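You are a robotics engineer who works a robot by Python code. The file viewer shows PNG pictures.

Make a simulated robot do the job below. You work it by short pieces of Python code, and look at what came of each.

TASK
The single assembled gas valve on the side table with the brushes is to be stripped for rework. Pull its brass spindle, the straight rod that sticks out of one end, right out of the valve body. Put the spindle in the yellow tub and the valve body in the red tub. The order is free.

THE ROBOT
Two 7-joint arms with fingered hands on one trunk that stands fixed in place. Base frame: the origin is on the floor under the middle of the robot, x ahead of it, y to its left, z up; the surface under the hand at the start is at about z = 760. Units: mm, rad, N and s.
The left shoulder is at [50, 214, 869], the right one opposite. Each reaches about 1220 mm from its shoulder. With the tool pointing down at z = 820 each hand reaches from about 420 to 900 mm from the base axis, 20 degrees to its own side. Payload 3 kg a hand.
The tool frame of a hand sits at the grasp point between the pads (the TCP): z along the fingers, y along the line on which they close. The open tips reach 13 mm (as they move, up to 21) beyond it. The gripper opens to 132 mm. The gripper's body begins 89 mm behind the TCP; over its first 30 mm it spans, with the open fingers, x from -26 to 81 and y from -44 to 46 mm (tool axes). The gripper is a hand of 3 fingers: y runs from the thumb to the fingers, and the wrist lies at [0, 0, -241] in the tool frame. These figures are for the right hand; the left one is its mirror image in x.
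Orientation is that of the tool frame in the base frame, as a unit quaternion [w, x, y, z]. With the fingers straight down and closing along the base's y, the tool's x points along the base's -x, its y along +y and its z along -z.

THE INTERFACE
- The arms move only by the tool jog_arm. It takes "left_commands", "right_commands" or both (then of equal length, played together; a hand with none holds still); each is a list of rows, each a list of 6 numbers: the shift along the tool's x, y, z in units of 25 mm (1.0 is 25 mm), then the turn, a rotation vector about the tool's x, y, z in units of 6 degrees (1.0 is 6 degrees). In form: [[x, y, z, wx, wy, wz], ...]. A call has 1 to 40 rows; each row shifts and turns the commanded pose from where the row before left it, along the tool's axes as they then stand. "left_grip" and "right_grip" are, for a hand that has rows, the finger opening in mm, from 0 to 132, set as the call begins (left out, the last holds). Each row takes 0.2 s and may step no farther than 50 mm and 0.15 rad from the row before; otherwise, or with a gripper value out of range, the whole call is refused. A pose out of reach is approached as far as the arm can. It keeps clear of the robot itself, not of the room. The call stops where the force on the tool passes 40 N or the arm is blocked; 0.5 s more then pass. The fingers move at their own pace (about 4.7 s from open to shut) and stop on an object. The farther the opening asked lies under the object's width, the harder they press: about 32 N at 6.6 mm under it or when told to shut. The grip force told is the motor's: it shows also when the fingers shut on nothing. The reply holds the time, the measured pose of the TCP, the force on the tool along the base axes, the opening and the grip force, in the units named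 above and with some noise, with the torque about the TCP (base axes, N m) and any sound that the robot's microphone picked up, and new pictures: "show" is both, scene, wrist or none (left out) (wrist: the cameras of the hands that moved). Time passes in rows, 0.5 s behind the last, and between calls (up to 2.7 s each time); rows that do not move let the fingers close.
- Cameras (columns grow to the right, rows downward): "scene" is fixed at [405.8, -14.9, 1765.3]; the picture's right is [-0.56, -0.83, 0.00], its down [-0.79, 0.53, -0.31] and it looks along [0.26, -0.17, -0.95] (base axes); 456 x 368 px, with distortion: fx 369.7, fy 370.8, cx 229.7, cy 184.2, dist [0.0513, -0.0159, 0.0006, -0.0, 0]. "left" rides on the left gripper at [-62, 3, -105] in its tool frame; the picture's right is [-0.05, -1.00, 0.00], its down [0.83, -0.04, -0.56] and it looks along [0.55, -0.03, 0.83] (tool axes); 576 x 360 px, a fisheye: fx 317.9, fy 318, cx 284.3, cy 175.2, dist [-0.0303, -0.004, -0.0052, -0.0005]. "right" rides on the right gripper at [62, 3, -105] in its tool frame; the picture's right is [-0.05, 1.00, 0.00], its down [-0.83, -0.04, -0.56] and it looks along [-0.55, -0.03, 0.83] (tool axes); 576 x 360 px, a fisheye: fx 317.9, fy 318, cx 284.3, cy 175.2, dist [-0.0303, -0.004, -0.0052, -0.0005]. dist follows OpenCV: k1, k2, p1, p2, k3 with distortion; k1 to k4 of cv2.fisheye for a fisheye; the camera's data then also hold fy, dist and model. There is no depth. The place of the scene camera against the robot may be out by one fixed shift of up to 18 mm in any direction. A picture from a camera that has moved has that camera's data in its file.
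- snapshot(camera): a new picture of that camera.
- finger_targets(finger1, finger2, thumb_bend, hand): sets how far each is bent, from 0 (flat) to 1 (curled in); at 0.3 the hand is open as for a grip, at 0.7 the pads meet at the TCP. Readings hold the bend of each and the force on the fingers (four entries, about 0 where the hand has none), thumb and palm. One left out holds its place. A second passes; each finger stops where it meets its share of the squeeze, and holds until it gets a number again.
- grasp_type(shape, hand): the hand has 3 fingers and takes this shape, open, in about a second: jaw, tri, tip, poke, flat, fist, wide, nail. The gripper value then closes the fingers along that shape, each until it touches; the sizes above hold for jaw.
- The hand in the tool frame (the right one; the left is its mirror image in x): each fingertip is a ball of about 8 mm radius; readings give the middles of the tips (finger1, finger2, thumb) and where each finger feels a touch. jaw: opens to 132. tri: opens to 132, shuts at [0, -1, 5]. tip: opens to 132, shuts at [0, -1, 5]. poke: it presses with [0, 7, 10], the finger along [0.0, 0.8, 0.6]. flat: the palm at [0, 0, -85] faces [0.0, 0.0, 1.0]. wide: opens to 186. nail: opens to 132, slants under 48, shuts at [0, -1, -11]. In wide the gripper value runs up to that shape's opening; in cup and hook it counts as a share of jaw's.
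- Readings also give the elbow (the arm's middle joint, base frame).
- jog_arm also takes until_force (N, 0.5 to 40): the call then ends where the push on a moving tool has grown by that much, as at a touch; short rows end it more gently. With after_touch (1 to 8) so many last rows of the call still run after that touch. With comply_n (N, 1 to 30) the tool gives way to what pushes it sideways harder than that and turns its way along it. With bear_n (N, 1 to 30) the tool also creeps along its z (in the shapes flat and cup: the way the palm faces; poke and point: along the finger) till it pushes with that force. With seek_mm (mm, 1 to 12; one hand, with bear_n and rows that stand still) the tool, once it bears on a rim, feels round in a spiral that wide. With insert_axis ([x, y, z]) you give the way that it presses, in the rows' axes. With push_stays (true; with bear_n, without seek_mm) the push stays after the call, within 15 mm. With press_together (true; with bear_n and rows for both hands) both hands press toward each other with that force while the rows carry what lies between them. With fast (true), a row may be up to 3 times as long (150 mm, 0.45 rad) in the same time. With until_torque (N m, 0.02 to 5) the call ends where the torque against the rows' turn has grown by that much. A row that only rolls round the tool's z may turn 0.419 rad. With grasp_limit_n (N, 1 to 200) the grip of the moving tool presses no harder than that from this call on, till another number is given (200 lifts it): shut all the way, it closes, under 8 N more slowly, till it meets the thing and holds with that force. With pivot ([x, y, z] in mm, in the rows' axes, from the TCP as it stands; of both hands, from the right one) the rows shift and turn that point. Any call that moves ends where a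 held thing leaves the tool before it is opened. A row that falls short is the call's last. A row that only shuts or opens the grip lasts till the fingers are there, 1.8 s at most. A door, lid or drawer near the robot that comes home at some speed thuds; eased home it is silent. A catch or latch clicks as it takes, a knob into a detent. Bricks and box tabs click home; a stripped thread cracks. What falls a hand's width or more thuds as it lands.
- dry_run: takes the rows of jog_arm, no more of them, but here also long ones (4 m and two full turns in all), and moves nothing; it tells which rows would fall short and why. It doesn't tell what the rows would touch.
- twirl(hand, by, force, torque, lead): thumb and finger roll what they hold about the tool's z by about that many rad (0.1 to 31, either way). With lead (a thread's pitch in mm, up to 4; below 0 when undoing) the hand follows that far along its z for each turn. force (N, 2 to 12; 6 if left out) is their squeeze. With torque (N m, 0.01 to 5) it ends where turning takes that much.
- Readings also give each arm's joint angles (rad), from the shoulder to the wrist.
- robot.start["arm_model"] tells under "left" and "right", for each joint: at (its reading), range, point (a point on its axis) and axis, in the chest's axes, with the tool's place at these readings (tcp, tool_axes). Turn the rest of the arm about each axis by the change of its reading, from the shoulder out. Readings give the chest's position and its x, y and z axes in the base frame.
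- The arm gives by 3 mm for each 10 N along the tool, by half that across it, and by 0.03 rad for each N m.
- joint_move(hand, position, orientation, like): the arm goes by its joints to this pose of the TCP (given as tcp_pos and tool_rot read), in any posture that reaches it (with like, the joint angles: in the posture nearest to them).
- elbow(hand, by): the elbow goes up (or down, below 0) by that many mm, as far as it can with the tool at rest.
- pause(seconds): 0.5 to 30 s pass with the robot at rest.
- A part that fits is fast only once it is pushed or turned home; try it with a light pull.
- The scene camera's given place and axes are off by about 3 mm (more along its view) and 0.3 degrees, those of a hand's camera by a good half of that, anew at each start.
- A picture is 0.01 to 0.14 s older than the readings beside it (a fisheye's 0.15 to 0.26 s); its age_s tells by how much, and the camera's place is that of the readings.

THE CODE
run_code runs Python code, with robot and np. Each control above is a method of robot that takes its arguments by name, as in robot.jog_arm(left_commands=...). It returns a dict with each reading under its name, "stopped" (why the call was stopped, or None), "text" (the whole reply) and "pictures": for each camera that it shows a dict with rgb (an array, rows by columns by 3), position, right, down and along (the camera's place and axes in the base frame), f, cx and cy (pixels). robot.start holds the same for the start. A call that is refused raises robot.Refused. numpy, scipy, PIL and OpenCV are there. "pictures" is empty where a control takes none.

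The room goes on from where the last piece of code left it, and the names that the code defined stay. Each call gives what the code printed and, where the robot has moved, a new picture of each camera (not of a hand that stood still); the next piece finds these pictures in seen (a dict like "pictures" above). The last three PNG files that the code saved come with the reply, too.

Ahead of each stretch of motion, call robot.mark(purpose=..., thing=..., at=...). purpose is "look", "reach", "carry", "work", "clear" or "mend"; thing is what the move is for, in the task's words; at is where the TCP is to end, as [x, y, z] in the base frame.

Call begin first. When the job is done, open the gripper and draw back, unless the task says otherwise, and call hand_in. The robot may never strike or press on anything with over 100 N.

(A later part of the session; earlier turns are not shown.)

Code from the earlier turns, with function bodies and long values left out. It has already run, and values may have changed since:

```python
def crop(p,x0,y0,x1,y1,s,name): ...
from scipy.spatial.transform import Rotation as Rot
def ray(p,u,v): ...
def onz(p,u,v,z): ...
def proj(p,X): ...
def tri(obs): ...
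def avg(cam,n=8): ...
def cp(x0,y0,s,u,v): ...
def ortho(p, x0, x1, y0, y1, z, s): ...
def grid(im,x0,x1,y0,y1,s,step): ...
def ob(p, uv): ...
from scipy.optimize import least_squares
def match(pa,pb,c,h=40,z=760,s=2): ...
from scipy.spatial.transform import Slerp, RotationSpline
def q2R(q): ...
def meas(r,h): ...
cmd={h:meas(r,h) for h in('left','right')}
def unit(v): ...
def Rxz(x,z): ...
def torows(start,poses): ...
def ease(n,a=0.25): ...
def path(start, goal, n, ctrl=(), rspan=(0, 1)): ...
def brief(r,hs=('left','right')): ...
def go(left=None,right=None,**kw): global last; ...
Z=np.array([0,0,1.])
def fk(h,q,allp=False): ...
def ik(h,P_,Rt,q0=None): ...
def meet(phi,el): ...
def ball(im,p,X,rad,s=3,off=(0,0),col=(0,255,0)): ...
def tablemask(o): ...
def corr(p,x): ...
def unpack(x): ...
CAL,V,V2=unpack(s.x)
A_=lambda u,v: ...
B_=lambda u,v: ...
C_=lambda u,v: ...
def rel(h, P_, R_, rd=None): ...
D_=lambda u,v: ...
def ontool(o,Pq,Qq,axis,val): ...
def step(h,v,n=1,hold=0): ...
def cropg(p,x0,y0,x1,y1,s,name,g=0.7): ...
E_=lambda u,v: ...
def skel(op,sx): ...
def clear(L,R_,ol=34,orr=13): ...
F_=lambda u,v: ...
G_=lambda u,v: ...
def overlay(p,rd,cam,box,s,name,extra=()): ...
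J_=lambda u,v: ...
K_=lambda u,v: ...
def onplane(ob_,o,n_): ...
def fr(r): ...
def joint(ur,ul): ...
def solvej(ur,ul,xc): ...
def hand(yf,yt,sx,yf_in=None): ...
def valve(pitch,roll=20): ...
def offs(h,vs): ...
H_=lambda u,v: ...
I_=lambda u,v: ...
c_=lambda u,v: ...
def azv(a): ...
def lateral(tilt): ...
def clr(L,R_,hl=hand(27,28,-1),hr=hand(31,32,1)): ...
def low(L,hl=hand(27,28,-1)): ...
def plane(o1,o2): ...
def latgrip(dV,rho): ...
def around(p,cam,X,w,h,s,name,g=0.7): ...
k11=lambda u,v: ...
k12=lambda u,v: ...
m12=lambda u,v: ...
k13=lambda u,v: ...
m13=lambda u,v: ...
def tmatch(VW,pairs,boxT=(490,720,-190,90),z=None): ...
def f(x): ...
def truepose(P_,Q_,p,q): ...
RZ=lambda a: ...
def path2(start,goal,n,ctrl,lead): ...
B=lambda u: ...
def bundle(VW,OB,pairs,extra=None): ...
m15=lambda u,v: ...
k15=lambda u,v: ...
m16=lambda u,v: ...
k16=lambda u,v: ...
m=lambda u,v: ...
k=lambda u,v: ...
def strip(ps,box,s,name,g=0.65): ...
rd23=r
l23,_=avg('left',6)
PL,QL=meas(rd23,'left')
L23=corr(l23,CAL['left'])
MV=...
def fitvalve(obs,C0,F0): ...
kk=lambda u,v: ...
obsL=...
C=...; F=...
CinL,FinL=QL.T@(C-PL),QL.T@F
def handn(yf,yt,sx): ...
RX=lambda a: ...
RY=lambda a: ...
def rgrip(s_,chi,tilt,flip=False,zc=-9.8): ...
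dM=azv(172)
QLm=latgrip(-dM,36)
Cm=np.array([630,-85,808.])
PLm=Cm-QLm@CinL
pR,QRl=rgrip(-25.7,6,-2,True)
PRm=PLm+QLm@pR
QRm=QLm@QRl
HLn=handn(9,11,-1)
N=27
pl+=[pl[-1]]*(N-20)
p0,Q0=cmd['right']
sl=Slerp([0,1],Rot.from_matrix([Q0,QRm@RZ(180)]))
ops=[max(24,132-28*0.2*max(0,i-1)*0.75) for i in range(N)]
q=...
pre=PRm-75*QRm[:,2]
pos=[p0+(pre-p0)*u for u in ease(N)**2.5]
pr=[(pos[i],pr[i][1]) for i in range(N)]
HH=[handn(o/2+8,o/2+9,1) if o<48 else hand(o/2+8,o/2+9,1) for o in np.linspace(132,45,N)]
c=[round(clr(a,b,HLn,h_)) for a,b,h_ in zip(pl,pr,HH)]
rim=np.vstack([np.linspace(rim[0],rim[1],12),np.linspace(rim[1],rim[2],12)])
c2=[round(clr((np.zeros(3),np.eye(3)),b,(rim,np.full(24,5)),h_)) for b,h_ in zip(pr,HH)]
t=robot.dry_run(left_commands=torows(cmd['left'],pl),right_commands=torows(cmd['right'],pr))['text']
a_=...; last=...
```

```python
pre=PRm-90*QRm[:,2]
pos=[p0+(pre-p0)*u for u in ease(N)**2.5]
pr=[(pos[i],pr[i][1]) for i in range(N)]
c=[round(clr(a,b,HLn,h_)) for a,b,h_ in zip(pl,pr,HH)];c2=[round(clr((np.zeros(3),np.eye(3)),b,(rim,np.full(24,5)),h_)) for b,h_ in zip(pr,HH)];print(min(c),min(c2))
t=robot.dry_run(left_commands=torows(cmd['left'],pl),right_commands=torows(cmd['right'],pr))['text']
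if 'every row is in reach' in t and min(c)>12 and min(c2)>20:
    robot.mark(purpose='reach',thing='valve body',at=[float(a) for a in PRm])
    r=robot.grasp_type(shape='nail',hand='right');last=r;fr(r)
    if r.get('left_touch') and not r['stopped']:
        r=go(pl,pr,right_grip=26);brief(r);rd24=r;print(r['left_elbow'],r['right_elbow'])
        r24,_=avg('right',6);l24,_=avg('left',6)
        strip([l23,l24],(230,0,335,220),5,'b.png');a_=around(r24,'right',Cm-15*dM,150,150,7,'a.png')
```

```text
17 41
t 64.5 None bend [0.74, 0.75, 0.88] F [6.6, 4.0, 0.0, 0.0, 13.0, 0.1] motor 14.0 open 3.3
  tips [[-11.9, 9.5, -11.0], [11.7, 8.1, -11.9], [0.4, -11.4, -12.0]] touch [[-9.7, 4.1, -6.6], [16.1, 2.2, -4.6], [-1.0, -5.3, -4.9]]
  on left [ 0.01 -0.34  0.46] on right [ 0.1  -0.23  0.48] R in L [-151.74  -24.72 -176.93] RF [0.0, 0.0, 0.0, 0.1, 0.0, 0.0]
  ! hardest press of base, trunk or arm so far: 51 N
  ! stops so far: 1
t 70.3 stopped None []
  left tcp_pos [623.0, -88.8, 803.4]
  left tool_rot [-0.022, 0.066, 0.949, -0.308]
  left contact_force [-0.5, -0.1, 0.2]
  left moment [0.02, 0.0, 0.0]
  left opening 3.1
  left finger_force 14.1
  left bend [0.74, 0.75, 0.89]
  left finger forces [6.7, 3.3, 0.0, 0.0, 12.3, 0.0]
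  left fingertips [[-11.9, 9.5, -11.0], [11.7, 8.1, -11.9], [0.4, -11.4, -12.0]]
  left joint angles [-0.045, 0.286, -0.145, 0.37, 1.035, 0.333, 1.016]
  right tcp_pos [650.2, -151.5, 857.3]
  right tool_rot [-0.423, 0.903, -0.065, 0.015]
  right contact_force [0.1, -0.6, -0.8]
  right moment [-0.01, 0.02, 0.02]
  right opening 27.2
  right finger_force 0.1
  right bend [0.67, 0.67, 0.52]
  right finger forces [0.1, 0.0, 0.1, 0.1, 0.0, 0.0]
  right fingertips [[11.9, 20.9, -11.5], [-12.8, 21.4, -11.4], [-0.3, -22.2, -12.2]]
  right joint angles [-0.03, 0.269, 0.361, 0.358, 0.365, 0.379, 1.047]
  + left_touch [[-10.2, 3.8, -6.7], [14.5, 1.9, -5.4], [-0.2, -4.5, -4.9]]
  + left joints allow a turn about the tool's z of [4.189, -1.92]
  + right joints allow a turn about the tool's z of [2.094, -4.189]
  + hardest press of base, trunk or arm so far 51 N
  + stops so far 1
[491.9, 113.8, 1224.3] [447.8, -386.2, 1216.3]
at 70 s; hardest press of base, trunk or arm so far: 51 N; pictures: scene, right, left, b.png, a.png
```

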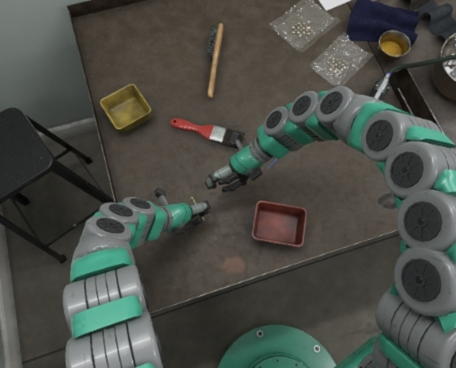

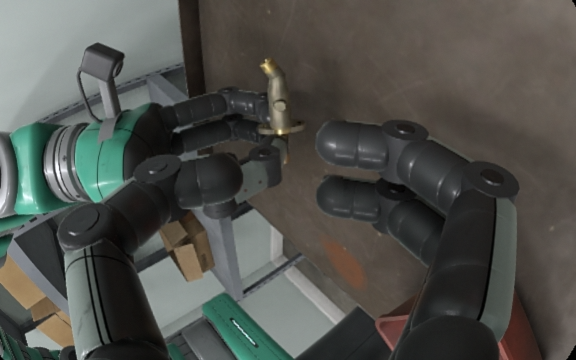

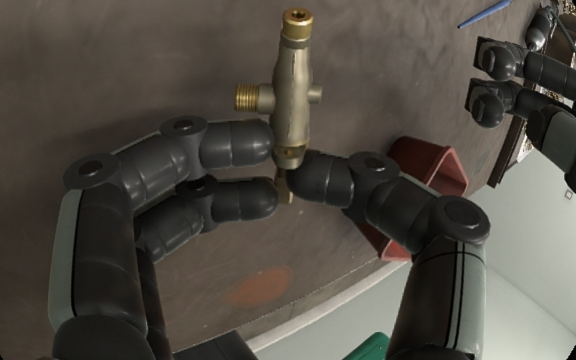

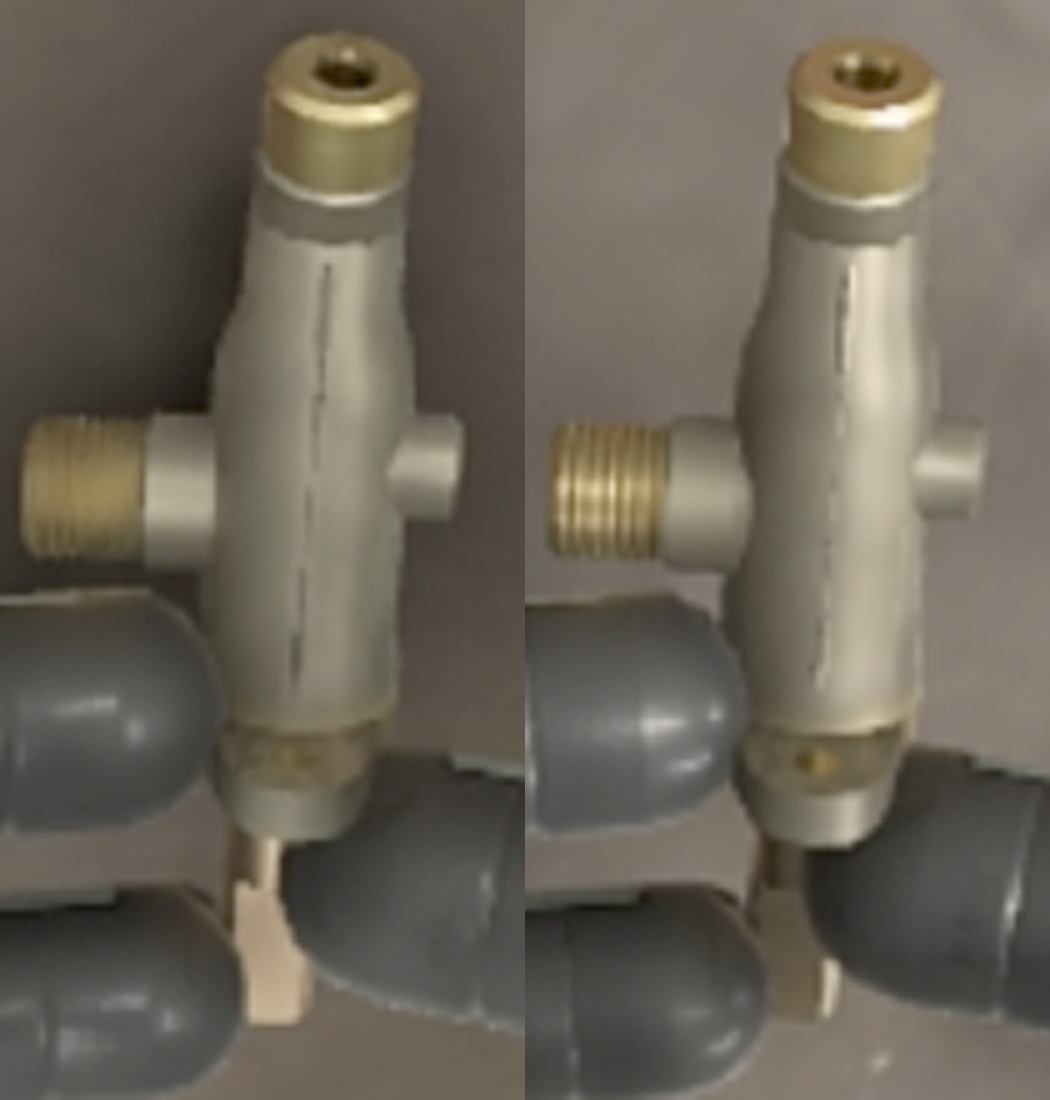

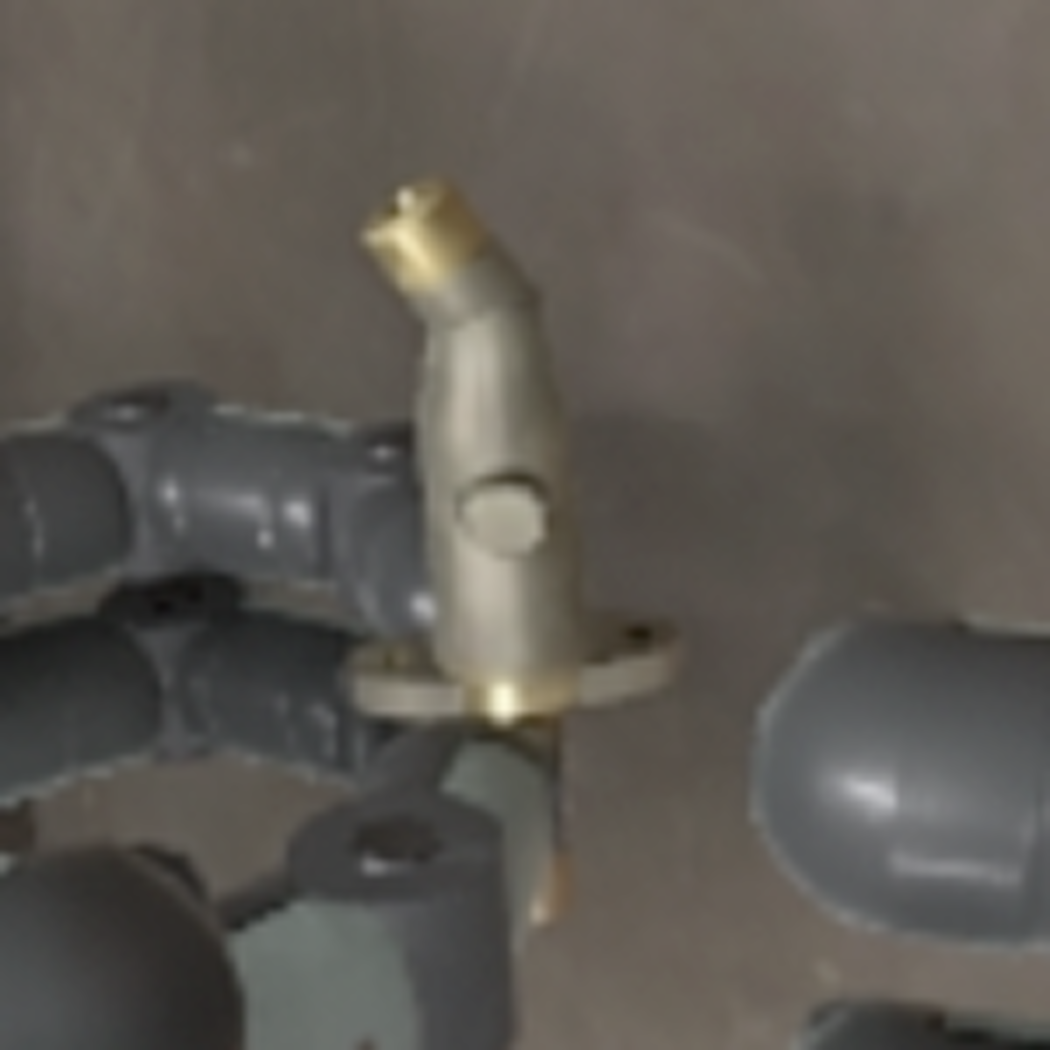

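```python
PL,QL=meas(rd24,'left');PR,QR=meas(rd24,'right');L24=corr(l24,CAL['left'])
kk=lambda u,v:(L24,*cp(230,0,5,u-525,v))
for n,o in dict(noz=[a_(405,208),kk(867,74)],stub=[a_(504,520),kk(984,468)],ear=[a_(398,658),kk(818,762)],crook=[a_(428,322),kk(852,243)]).items():
    X,e=tri(o);print(n,e,'L',QL.T@(X-PL),'R',QR.T@(X-PR))
zb=float((QR.T@(tri([a_(398,658),kk(818,762)])[0]-PR))[2])
for n,uv in dict(earA=(398,658),earB=(637,633),bendout=(537,298),crook=(428,322),taperR=(562,415),taperL=(418,400),frontR=(582,620),frontL=(437,630),nozcorner=(447,185)).items(): print(n,ontool(a_(*uv),PR,QR,2,zb))
print('planned in R',QR.T@(PRm-PR))
cropg(l24,440,10,576,150,7,'b.png')
```

```text
noz [0.7, 0.7] L [-54.2   -1.89 -14.73] R [ 20.27 -10.91  75.97]
stub [0.9, 0.9] L [-29.02 -11.28  -8.61] R [-5.01 -3.77 67.63]
ear [1.1, 1.1] L [-12.64  -1.74 -18.69] R [-21.33 -14.24  76.84]
crook [0.8, 0.8] L [-44.01  -1.79 -13.58] R [10.11 -9.61 76.4 ]
earA [-22.45 -14.76  76.84]
earB [-21.08   6.93  76.84]
bendout [10.74 -0.46 76.84]
crook [ 9.11 -9.79 76.84]
taperR [ 0.03  1.15 76.84]
taperL [  2.09 -11.14  76.84]
frontR [-19.56   2.04  76.84]
frontL [-19.87 -11.03  76.84]
nozcorner [21.15 -7.4  76.84]
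planned in R [-1.62 -2.16 89.59]
at 70 s; hardest press of base, trunk or arm so far: 51 N; pictures: b.png
```

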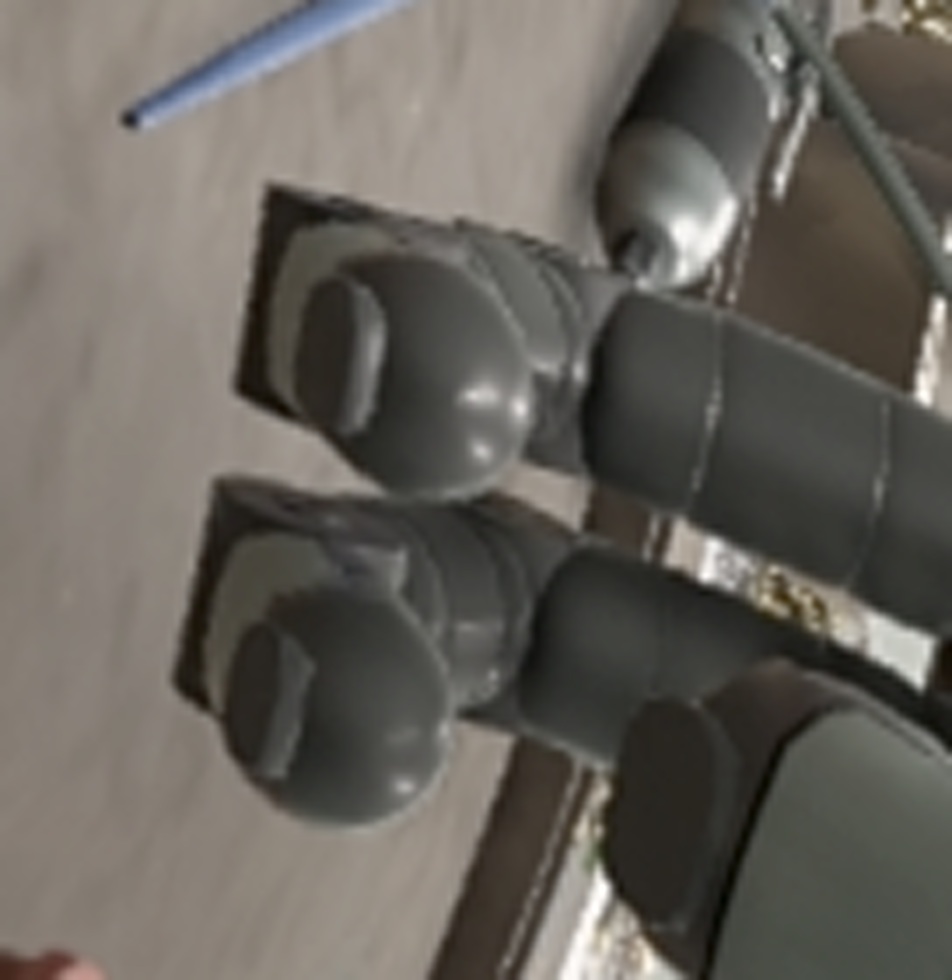

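```python
v=np.array([-3.0,-5.0,87.0]);p,R=cmd['right']
g=rel('right',PR+QR@v,QR)
ps=path(cmd['right'],g,12,ctrl=[g[0]-45*QR[:,2]+4*QR[:,0]])
print([round(clr((PL,QL),b,HLn,handn(21,22,1))) for b in ps])
robot.mark(purpose='reach',thing='valve body',at=[float(a) for a in PR+QR@v])
r=go(right=ps,until_force=4);brief(r);rd25=r;print(QR.T@(meas(r,'right')[0]-PR))
r25,_=avg('right',6);l25,_=avg('left',6)
cropg(r25,180,50,390,270,5,'a.png');cropg(l25,200,0,400,220,5,'b.png')
```

```text
[29, 26, 21, 15, 12, 10, 10, 10, 9, 7, 6, 6]
t 74.3 stopped None []
  left tcp_pos [622.9, -88.6, 803.4]
  left tool_rot [-0.022, 0.066, 0.949, -0.308]
  left contact_force [0.2, 0.6, -0.9]
  left moment [0.01, 0.01, -0.01]
  left opening 3.1
  left finger_force 14.2
  left bend [0.74, 0.75, 0.89]
  left finger forces [6.9, 3.4, 0.0, 0.0, 12.0, 0.0]
  left fingertips [[-11.9, 9.5, -11.0], [11.7, 8.1, -11.9], [0.4, -11.4, -12.0]]
  left joint angles [-0.045, 0.286, -0.145, 0.37, 1.035, 0.333, 1.016]
  right tcp_pos [653.6, -82.0, 806.6]
  right tool_rot [-0.424, 0.903, -0.065, 0.012]
  right contact_force [0.4, -1.4, -0.2]
  right moment [-0.03, 0.01, 0.05]
  right opening 27.4
  right finger_force 0.0
  right bend [0.67, 0.67, 0.52]
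  right finger forces [0.0, 0.9, 0.1, 0.0, 0.0, 0.0]
  right fingertips [[11.9, 20.9, -11.5], [-12.8, 21.4, -11.4], [-0.3, -22.2, -12.2]]
  right joint angles [-0.154, 0.291, 0.382, 0.372, 0.44, 0.328, 0.995]
  + left_touch [[-9.9, 4.4, -6.8], [15.5, 2.1, -5.4], [-1.3, -4.6, -5.3]]
  + right_touch [None, [-17.9, 18.7, -8.6], None]
  + right joints allow a turn about the tool's z of [2.094, -4.189]
  + hardest press of base, trunk or arm so far 51 N
  + stops so far 1
[-4.27 -5.49 85.81]
at 74 s; hardest press of base, trunk or arm so far: 51 N; pictures: scene, right, a.png, b.png
```

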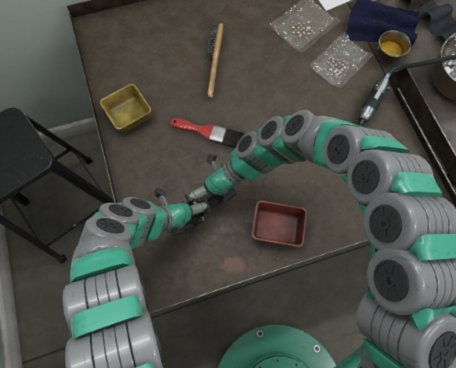

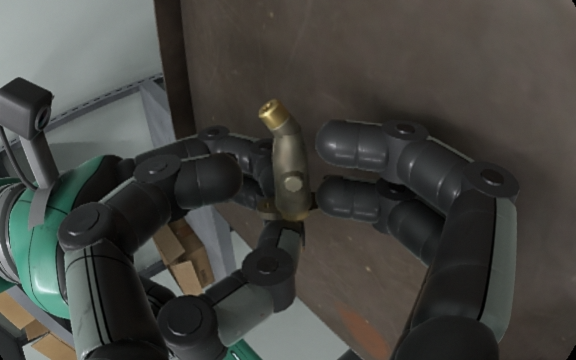

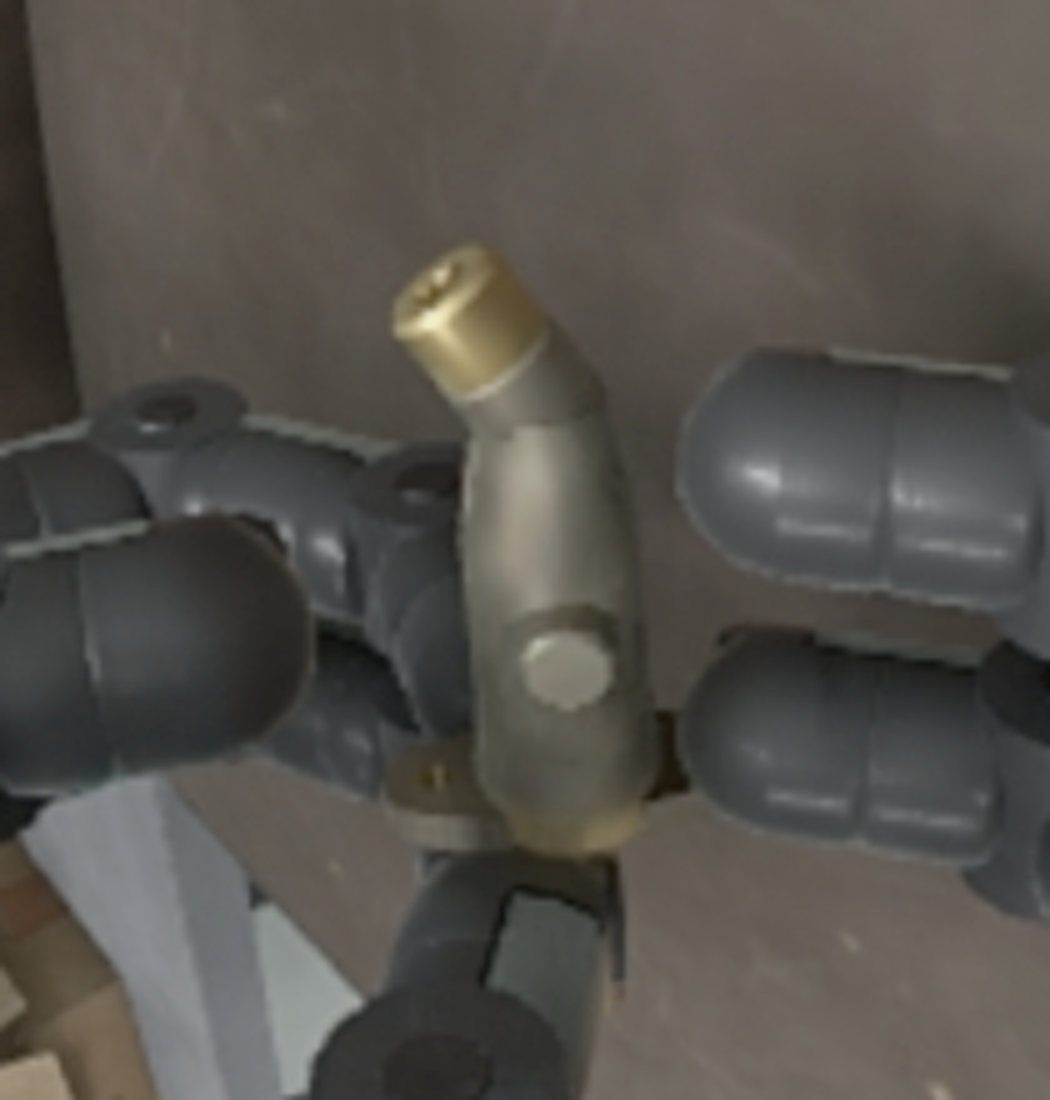

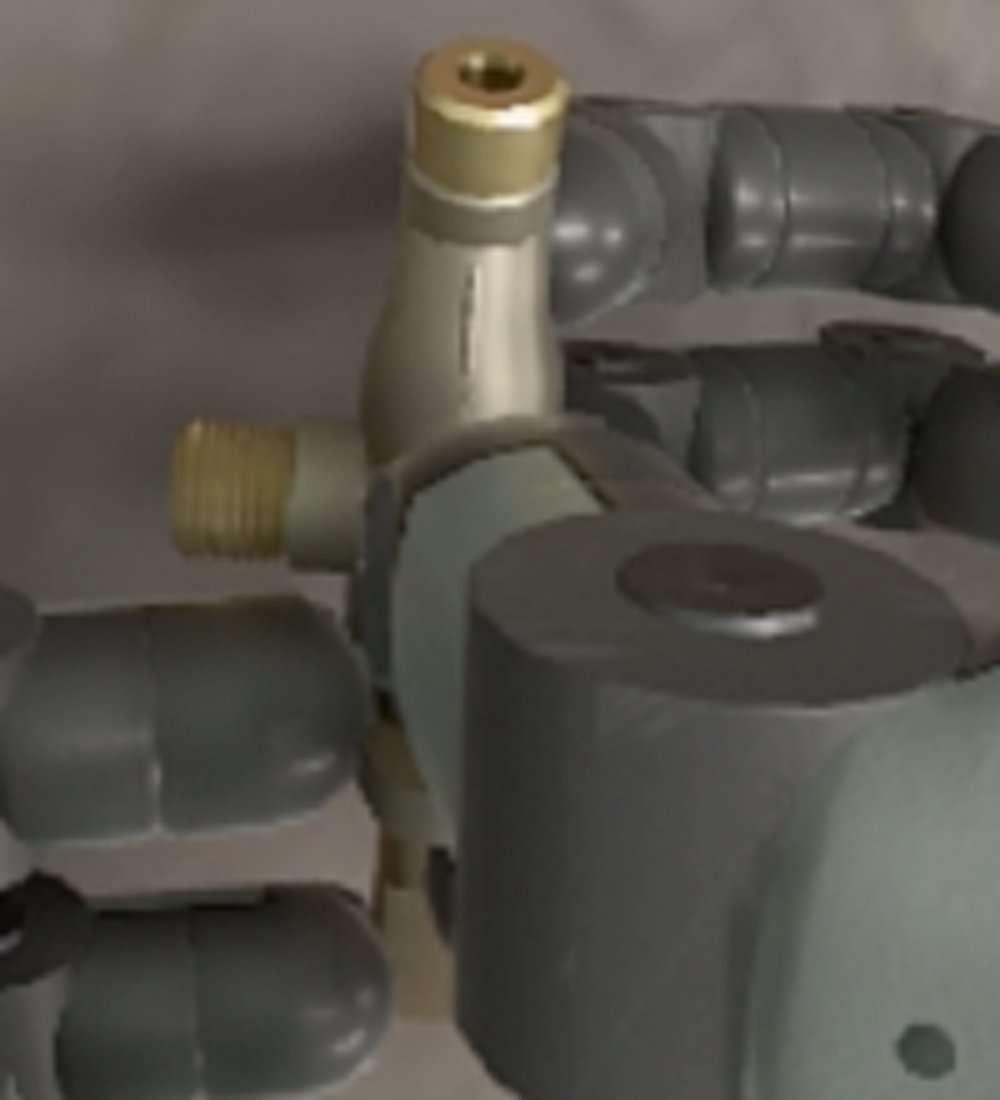

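```python
PL,QL=meas(rd25,'left');PR,QR=meas(rd25,'right');L25=corr(l25,CAL['left']);R25=corr(r25,CAL['right'])
a_=lambda u,v:(R25,*cp(180,50,5,u,v));b_=lambda u,v:(L25,*cp(200,0,5,u,v))
for n,o in dict(noz=[a_(436,286),b_(492,74)],crook=[a_(470,432),b_(478,243)],nozstep=[a_(467,398),b_(482,200)],f1=[a_(802,470),b_(552,215)],f2=[a_(793,738),b_(565,490)],th=[a_(180,642),b_(545,590)]).items():
    X,e=tri(o);print(n,e,'R',QR.T@(X-PR),'L',QL.T@(X-PL))
o,n_=plane(b_(478,243),b_(445,720))
for uv in((538,425),(553,560),(566,760)): print('axis',QR.T@(onplane(a_(*uv),o,n_)-PR))
print('bend',ontool(a_(603,392),PR,QR,2,-8))
```

```text
noz [0.8, 0.8] R [25.79 -6.29 -9.39] L [-55.64  -1.37 -15.35]
crook [0.3, 0.3] R [15.41 -4.82 -9.02] L [-45.24  -1.39 -14.06]
nozstep [0.4, 0.4] R [17.98 -4.84 -9.15] L [-47.81  -1.45 -14.05]
f1 [0.3, 0.3] R [ 13.94  17.06 -13.46] L [-43.51  -7.35   7.43]
f2 [0.2, 0.2] R [ -6.68  17.06 -15.41] L [-22.95  -9.87   6.89]
th [0.1, 0.1] R [  2.68 -26.16 -13.39] L [-33.02  -4.67 -35.9 ]
axis [16.13 -0.17 -9.1 ]
axis [ 5.25  0.4  -8.72]
axis [-13.31   0.69  -8.09]
bend [17.86  4.29 -8.  ]
at 74 s; hardest press of base, trunk or arm so far: 51 N; pictures: none, as the robot has not moved
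```

```python
r=go(right=step('right',[2.0,2.8,3.3],2,1),right_grip=21);brief(r,['right']);rd26=r;print(QR.T@(meas(r,'right')[0]-PR),r['left_finger forces'])
r26,_=avg('right',6);l26,_=avg('left',6)
cropg(r26,180,50,390,270,5,'a.png');cropg(l26,200,0,400,220,5,'b.png')
```

```text
t 75.3 stopped None []
  right tcp_pos [656.2, -80.0, 802.5]
  right tool_rot [-0.424, 0.903, -0.065, 0.012]
  right contact_force [-0.3, 0.0, 0.0]
  right moment [0.02, 0.0, 0.0]
  right opening 17.9
  right finger_force 0.0
  right bend [0.69, 0.69, 0.52]
  right finger forces [0.0, 0.0, 0.1, 0.1, 0.0, 0.0]
  right fingertips [[12.2, 18.4, -10.0], [-11.5, 18.6, -10.9], [-0.2, -19.4, -10.9]]
  right joint angles [-0.161, 0.295, 0.386, 0.368, 0.443, 0.328, 0.988]
  + left_touch [[-9.8, 5.0, -7.4], [14.0, 1.9, -6.3], [0.9, -5.2, -6.2]]
  + right joints allow a turn about the tool's z of [2.269, -4.014]
  + hardest press of base, trunk or arm so far 51 N
  + stops so far 1
[2.46 1.6  4.35] [6.4, 4.0, 0.0, 0.0, 12.7, 0.0]
at 75 s; hardest press of base, trunk or arm so far: 51 N; pictures: scene, right, a.png, b.png
```

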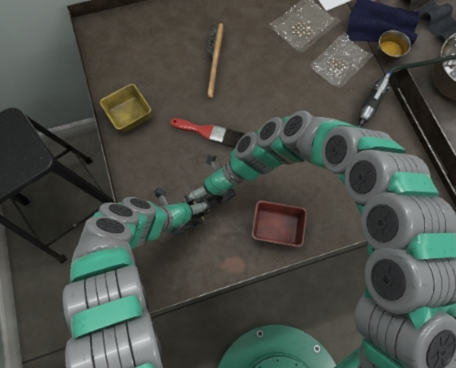

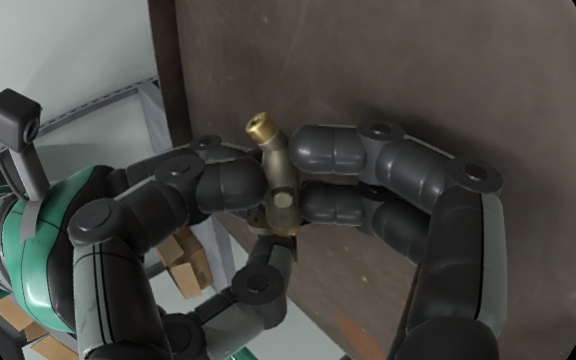

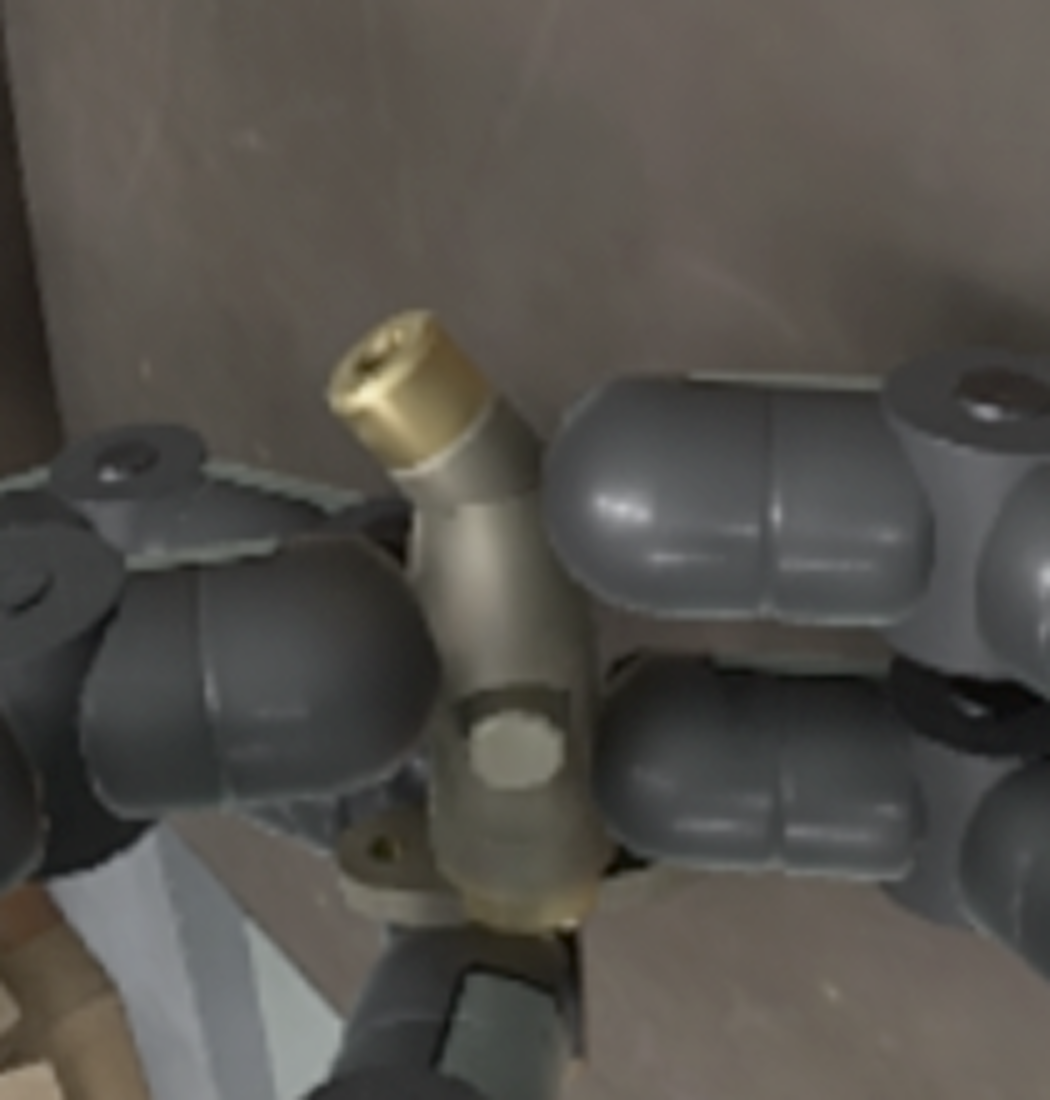

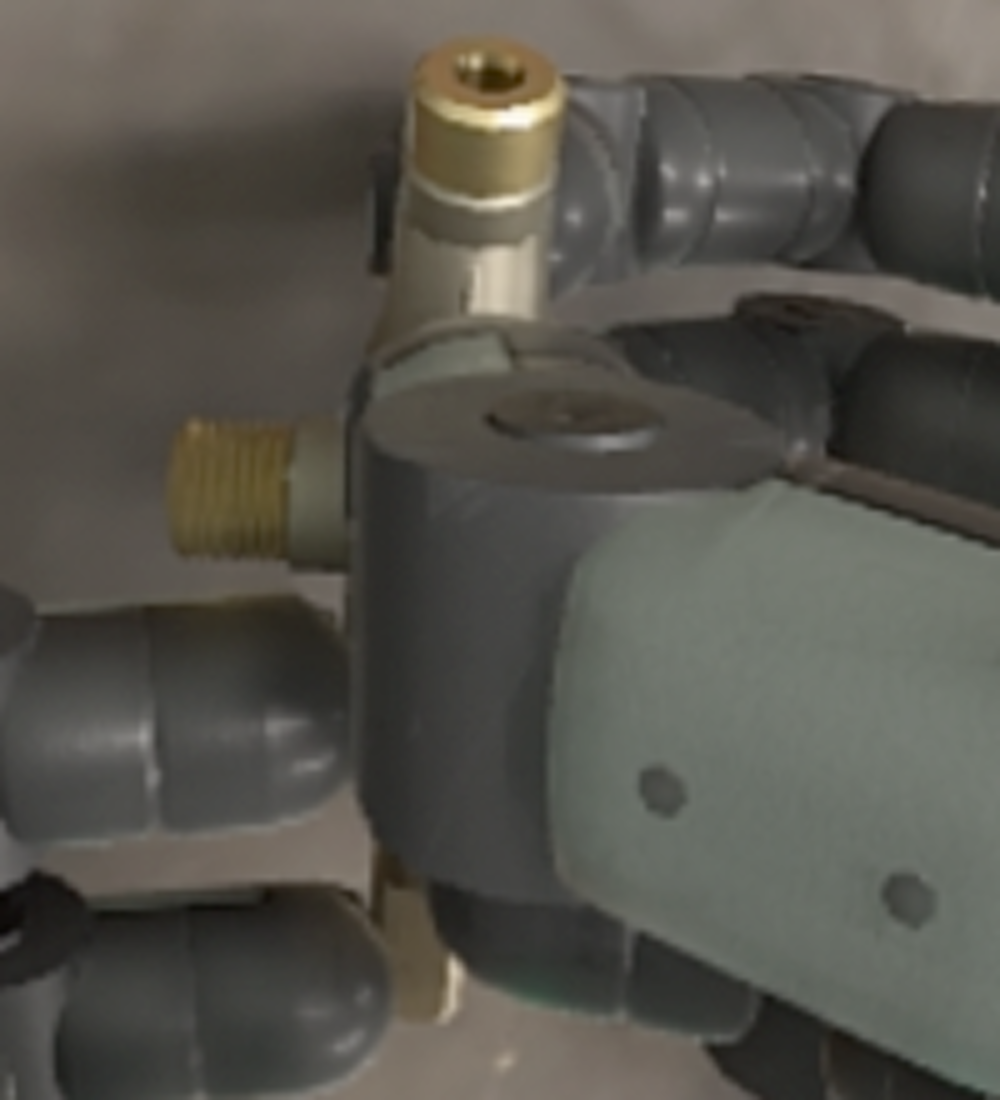

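```python
def fb(r):
    PL,QL=meas(r,'left');PR,QR=meas(r,'right');print('t',r['t'],r['stopped'],'R in L',QL.T@(PR-PL))
    for h in('left','right'):
        print(' ',h,'F',r[h+'_finger forces'],'motor',r[h+'_finger_force'],'open',r[h+'_opening'],'force(L axes)',QL.T@np.array(r.get(h+'_mean force',r[h+'_contact_force'])),QL.T@np.array(r[h+'_contact_force']))
        print('     tips',r[h+'_fingertips'],'touch',r.get(h+'_touch'))
    for l in r['text'].split('\n'):
        if not l.startswith(('left_','right_','chest','t:','hardest','stops so')) and 'joints allow' not in l: print('  !',l)
r=go(right=[cmd['right']]*6,right_grip=0,grasp_limit_n=10);fb(r);rd27=r
r27,_=avg('right',6);l27,_=avg('left',6)
cropg(r27,180,50,390,290,4,'a.png');cropg(l27,200,0,400,220,4,'b.png')
```

```text
t 77.8 None R in L [-31.88  11.66  -6.45]
  left F [6.9, 4.8, 0.0, 0.0, 15.6, 0.0] motor 13.6 open 3.4 force(L axes) [ 0.26 -0.06 -0.28] [-0.23 -0.45 -1.53]
     tips [[-11.9, 9.5, -11.0], [11.7, 8.1, -11.9], [-0.1, -10.0, -12.0]] touch [[-9.7, 4.4, -7.9], [14.0, 2.1, -4.7], [0.8, -4.6, -6.1]]
  right F [3.2, 4.7, 0.0, 0.0, 6.9, 0.1] motor 9.3 open 7.8 force(L axes) [-0.33 -0.02  0.13] [-0.03  0.71  0.11]
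     tips [[12.2, 9.9, -11.0], [-12.0, 11.8, -11.3], [0.0, -14.2, -11.5]] touch [[10.2, 3.4, -12.0], [-12.2, 7.2, -13.0], [0.0, -6.8, -14.4]]
at 78 s; hardest press of base, trunk or arm so far: 51 N; pictures: scene, right, a.png, b.png
```

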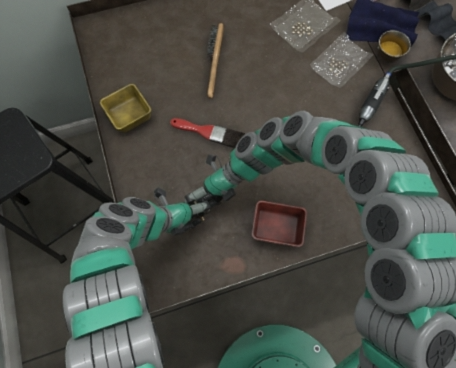

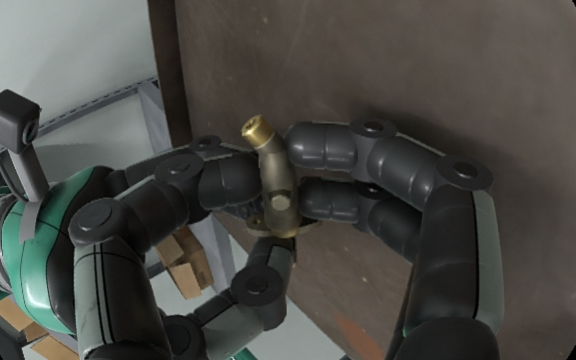

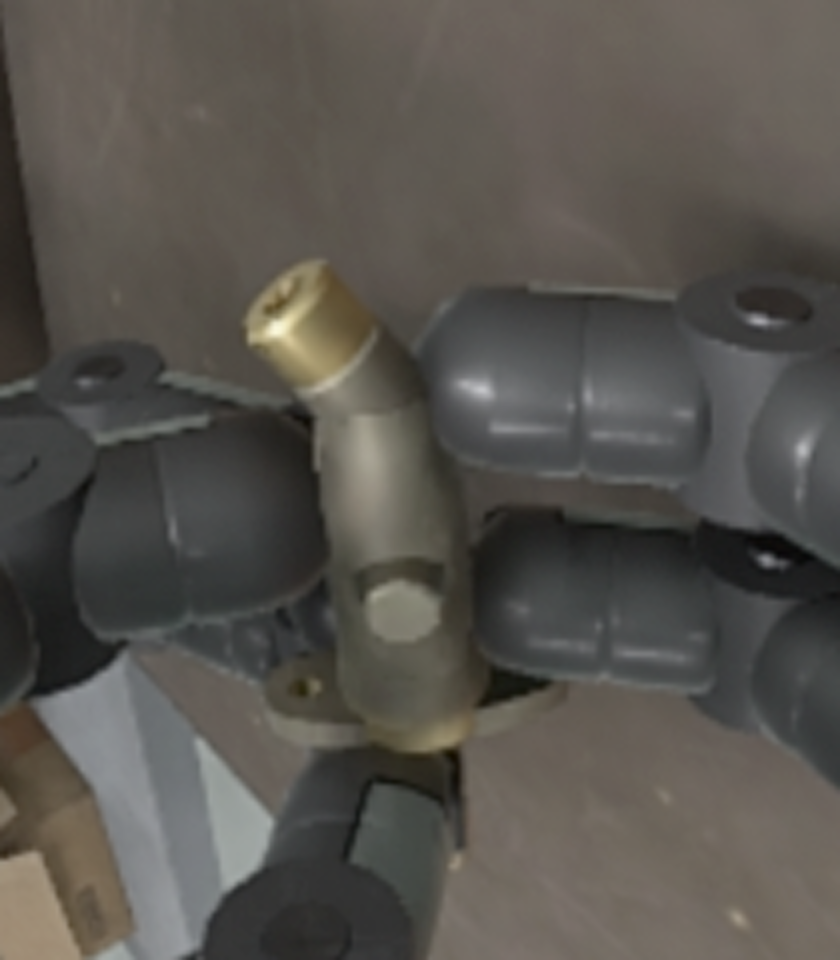

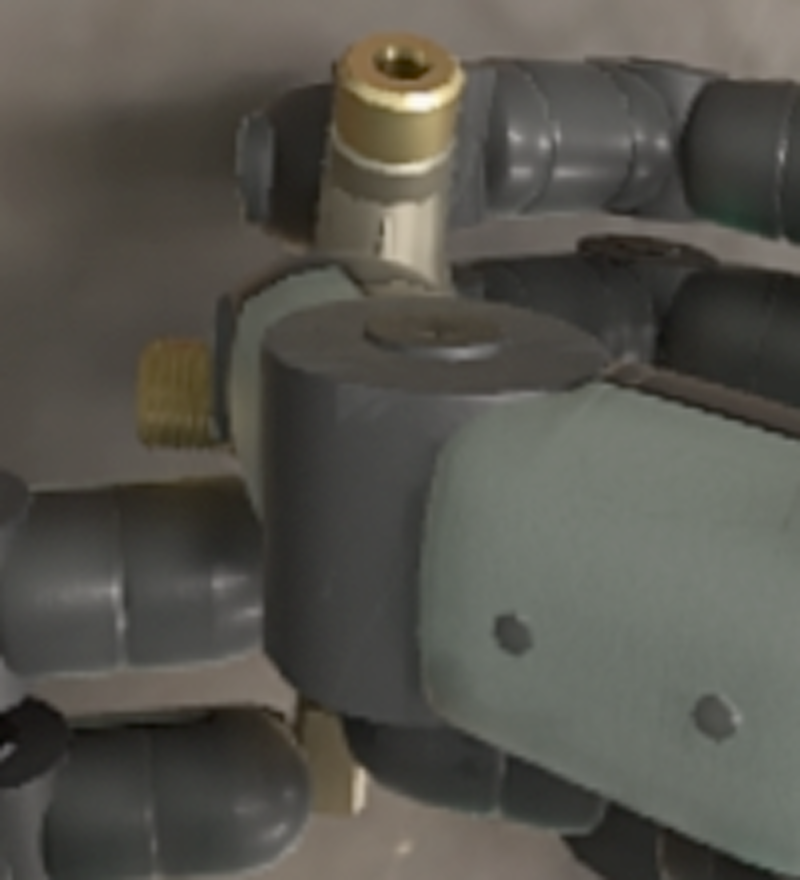

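```python
PR,QR=meas(rd27,'right');print(QR.T@(PR-meas(rd26,'right')[0]),'cmd-meas',QR.T@(cmd['right'][0]-PR))
robot.mark(purpose='mend',thing='valve body',at=[float(a) for a in PR+QR@np.array([-1,0,-4.5])])
r=go(right=[cmd['right']]*4+step('right',[-1.2,0,-4.5],2,1),right_grip=19);fb(r);rd28=r;print(QR.T@(meas(r,'right')[0]-PR))
r28,_=avg('right',6);l28,_=avg('left',6)
cropg(r28,180,50,390,290,4,'a.png');cropg(l28,200,0,400,220,4,'b.png')
```

```text
[0.11 0.3  0.26] cmd-meas [-0.9  -0.36 -0.53]
t 80.1 None R in L [-30.02   7.21  -5.65]
  left F [6.3, 4.5, 0.1, 0.0, 14.3, 0.1] motor 14.0 open 3.1 force(L axes) [ 0.69 -0.47  0.72] [ 0.69 -0.47  0.72]
     tips [[-11.9, 9.5, -11.0], [11.7, 8.1, -11.9], [-0.1, -10.0, -12.0]] touch [[-11.3, 5.0, -8.8], [13.9, 1.0, -6.5], [-0.5, -5.2, -6.0]]
  right F [0.1, 0.3, 0.1, 0.0, 0.1, 0.1] motor 0.1 open 17.9 force(L axes) [-0.42 -0.23 -0.08] [-0.42 -0.23 -0.08]
     tips [[11.7, 17.3, -9.7], [-13.0, 17.9, -9.4], [0.1, -17.9, -12.1]] touch [None, [-17.8, 14.3, -8.6], None]
[-1.93  1.49 -4.19]
at 80 s; hardest press of base, trunk or arm so far: 51 N; pictures: scene, right, a.png, b.png
```

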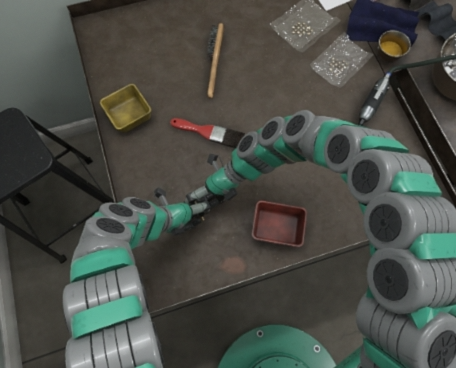

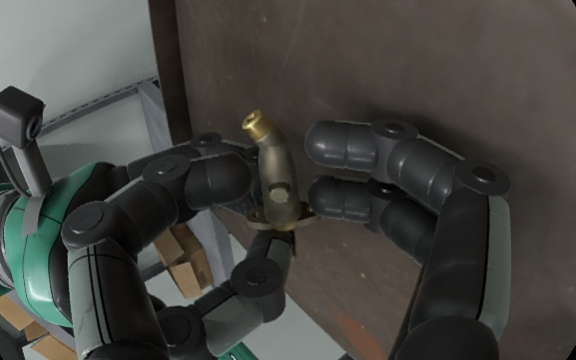

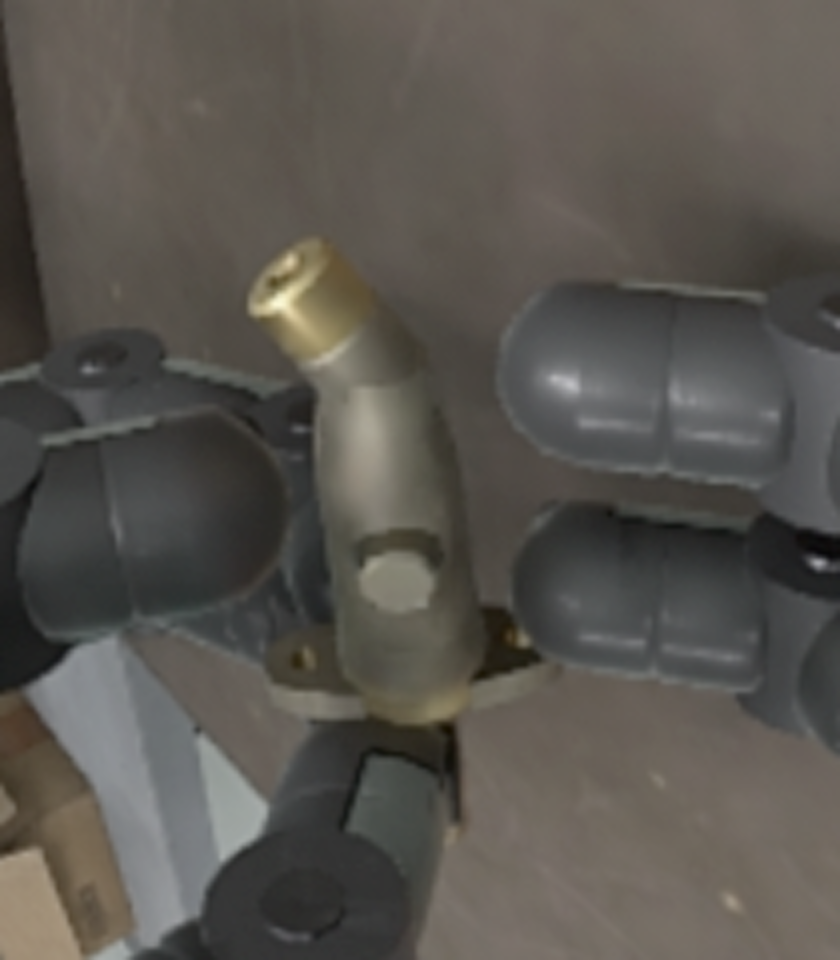

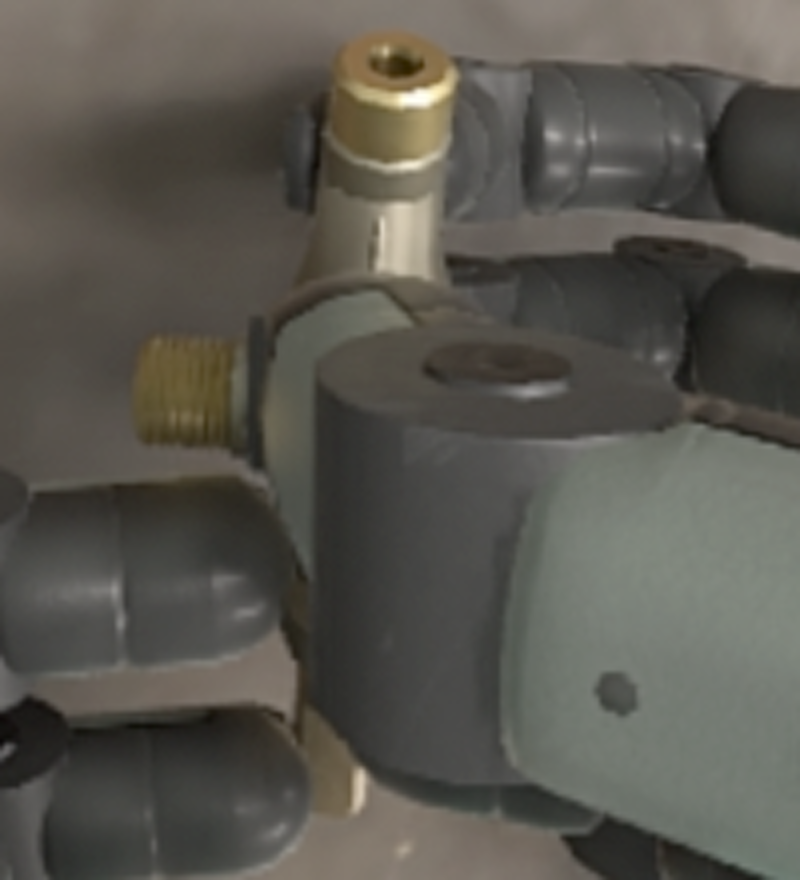

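```python
r=go(right=[cmd['right']]*6,right_grip=0,grasp_limit_n=10);fb(r);rd29=r
r29,_=avg('right',6);l29,_=avg('left',6)
cropg(r29,180,50,390,290,4,'a.png');cropg(l29,200,0,400,220,4,'b.png')
```

```text
t 82.3 None R in L [-30.07   7.29  -5.01]
  left F [6.6, 5.2, 0.1, 0.1, 14.2, 0.1] motor 14.2 open 3.1 force(L axes) [ 0.72  0.44 -0.49] [ 0.87  1.59 -1.03]
     tips [[-11.9, 9.5, -11.0], [11.7, 8.1, -11.9], [-0.1, -10.0, -12.0]] touch [[-10.8, 4.8, -9.1], [14.2, 3.3, -5.6], [0.8, -4.9, -5.8]]
  right F [3.2, 5.1, 0.0, 0.0, 6.2, 0.1] motor 6.6 open 6.7 force(L axes) [-0.7  -0.68  0.25] [-0.82 -1.04  1.13]
     tips [[12.5, 9.1, -11.0], [-12.4, 11.2, -9.8], [-0.6, -14.6, -12.4]] touch [[9.8, 2.8, -11.3], [-13.0, 6.4, -9.3], [1.2, -8.5, -10.3]]
at 82 s; hardest press of base, trunk or arm so far: 51 N; pictures: scene, right, a.png, b.png
```

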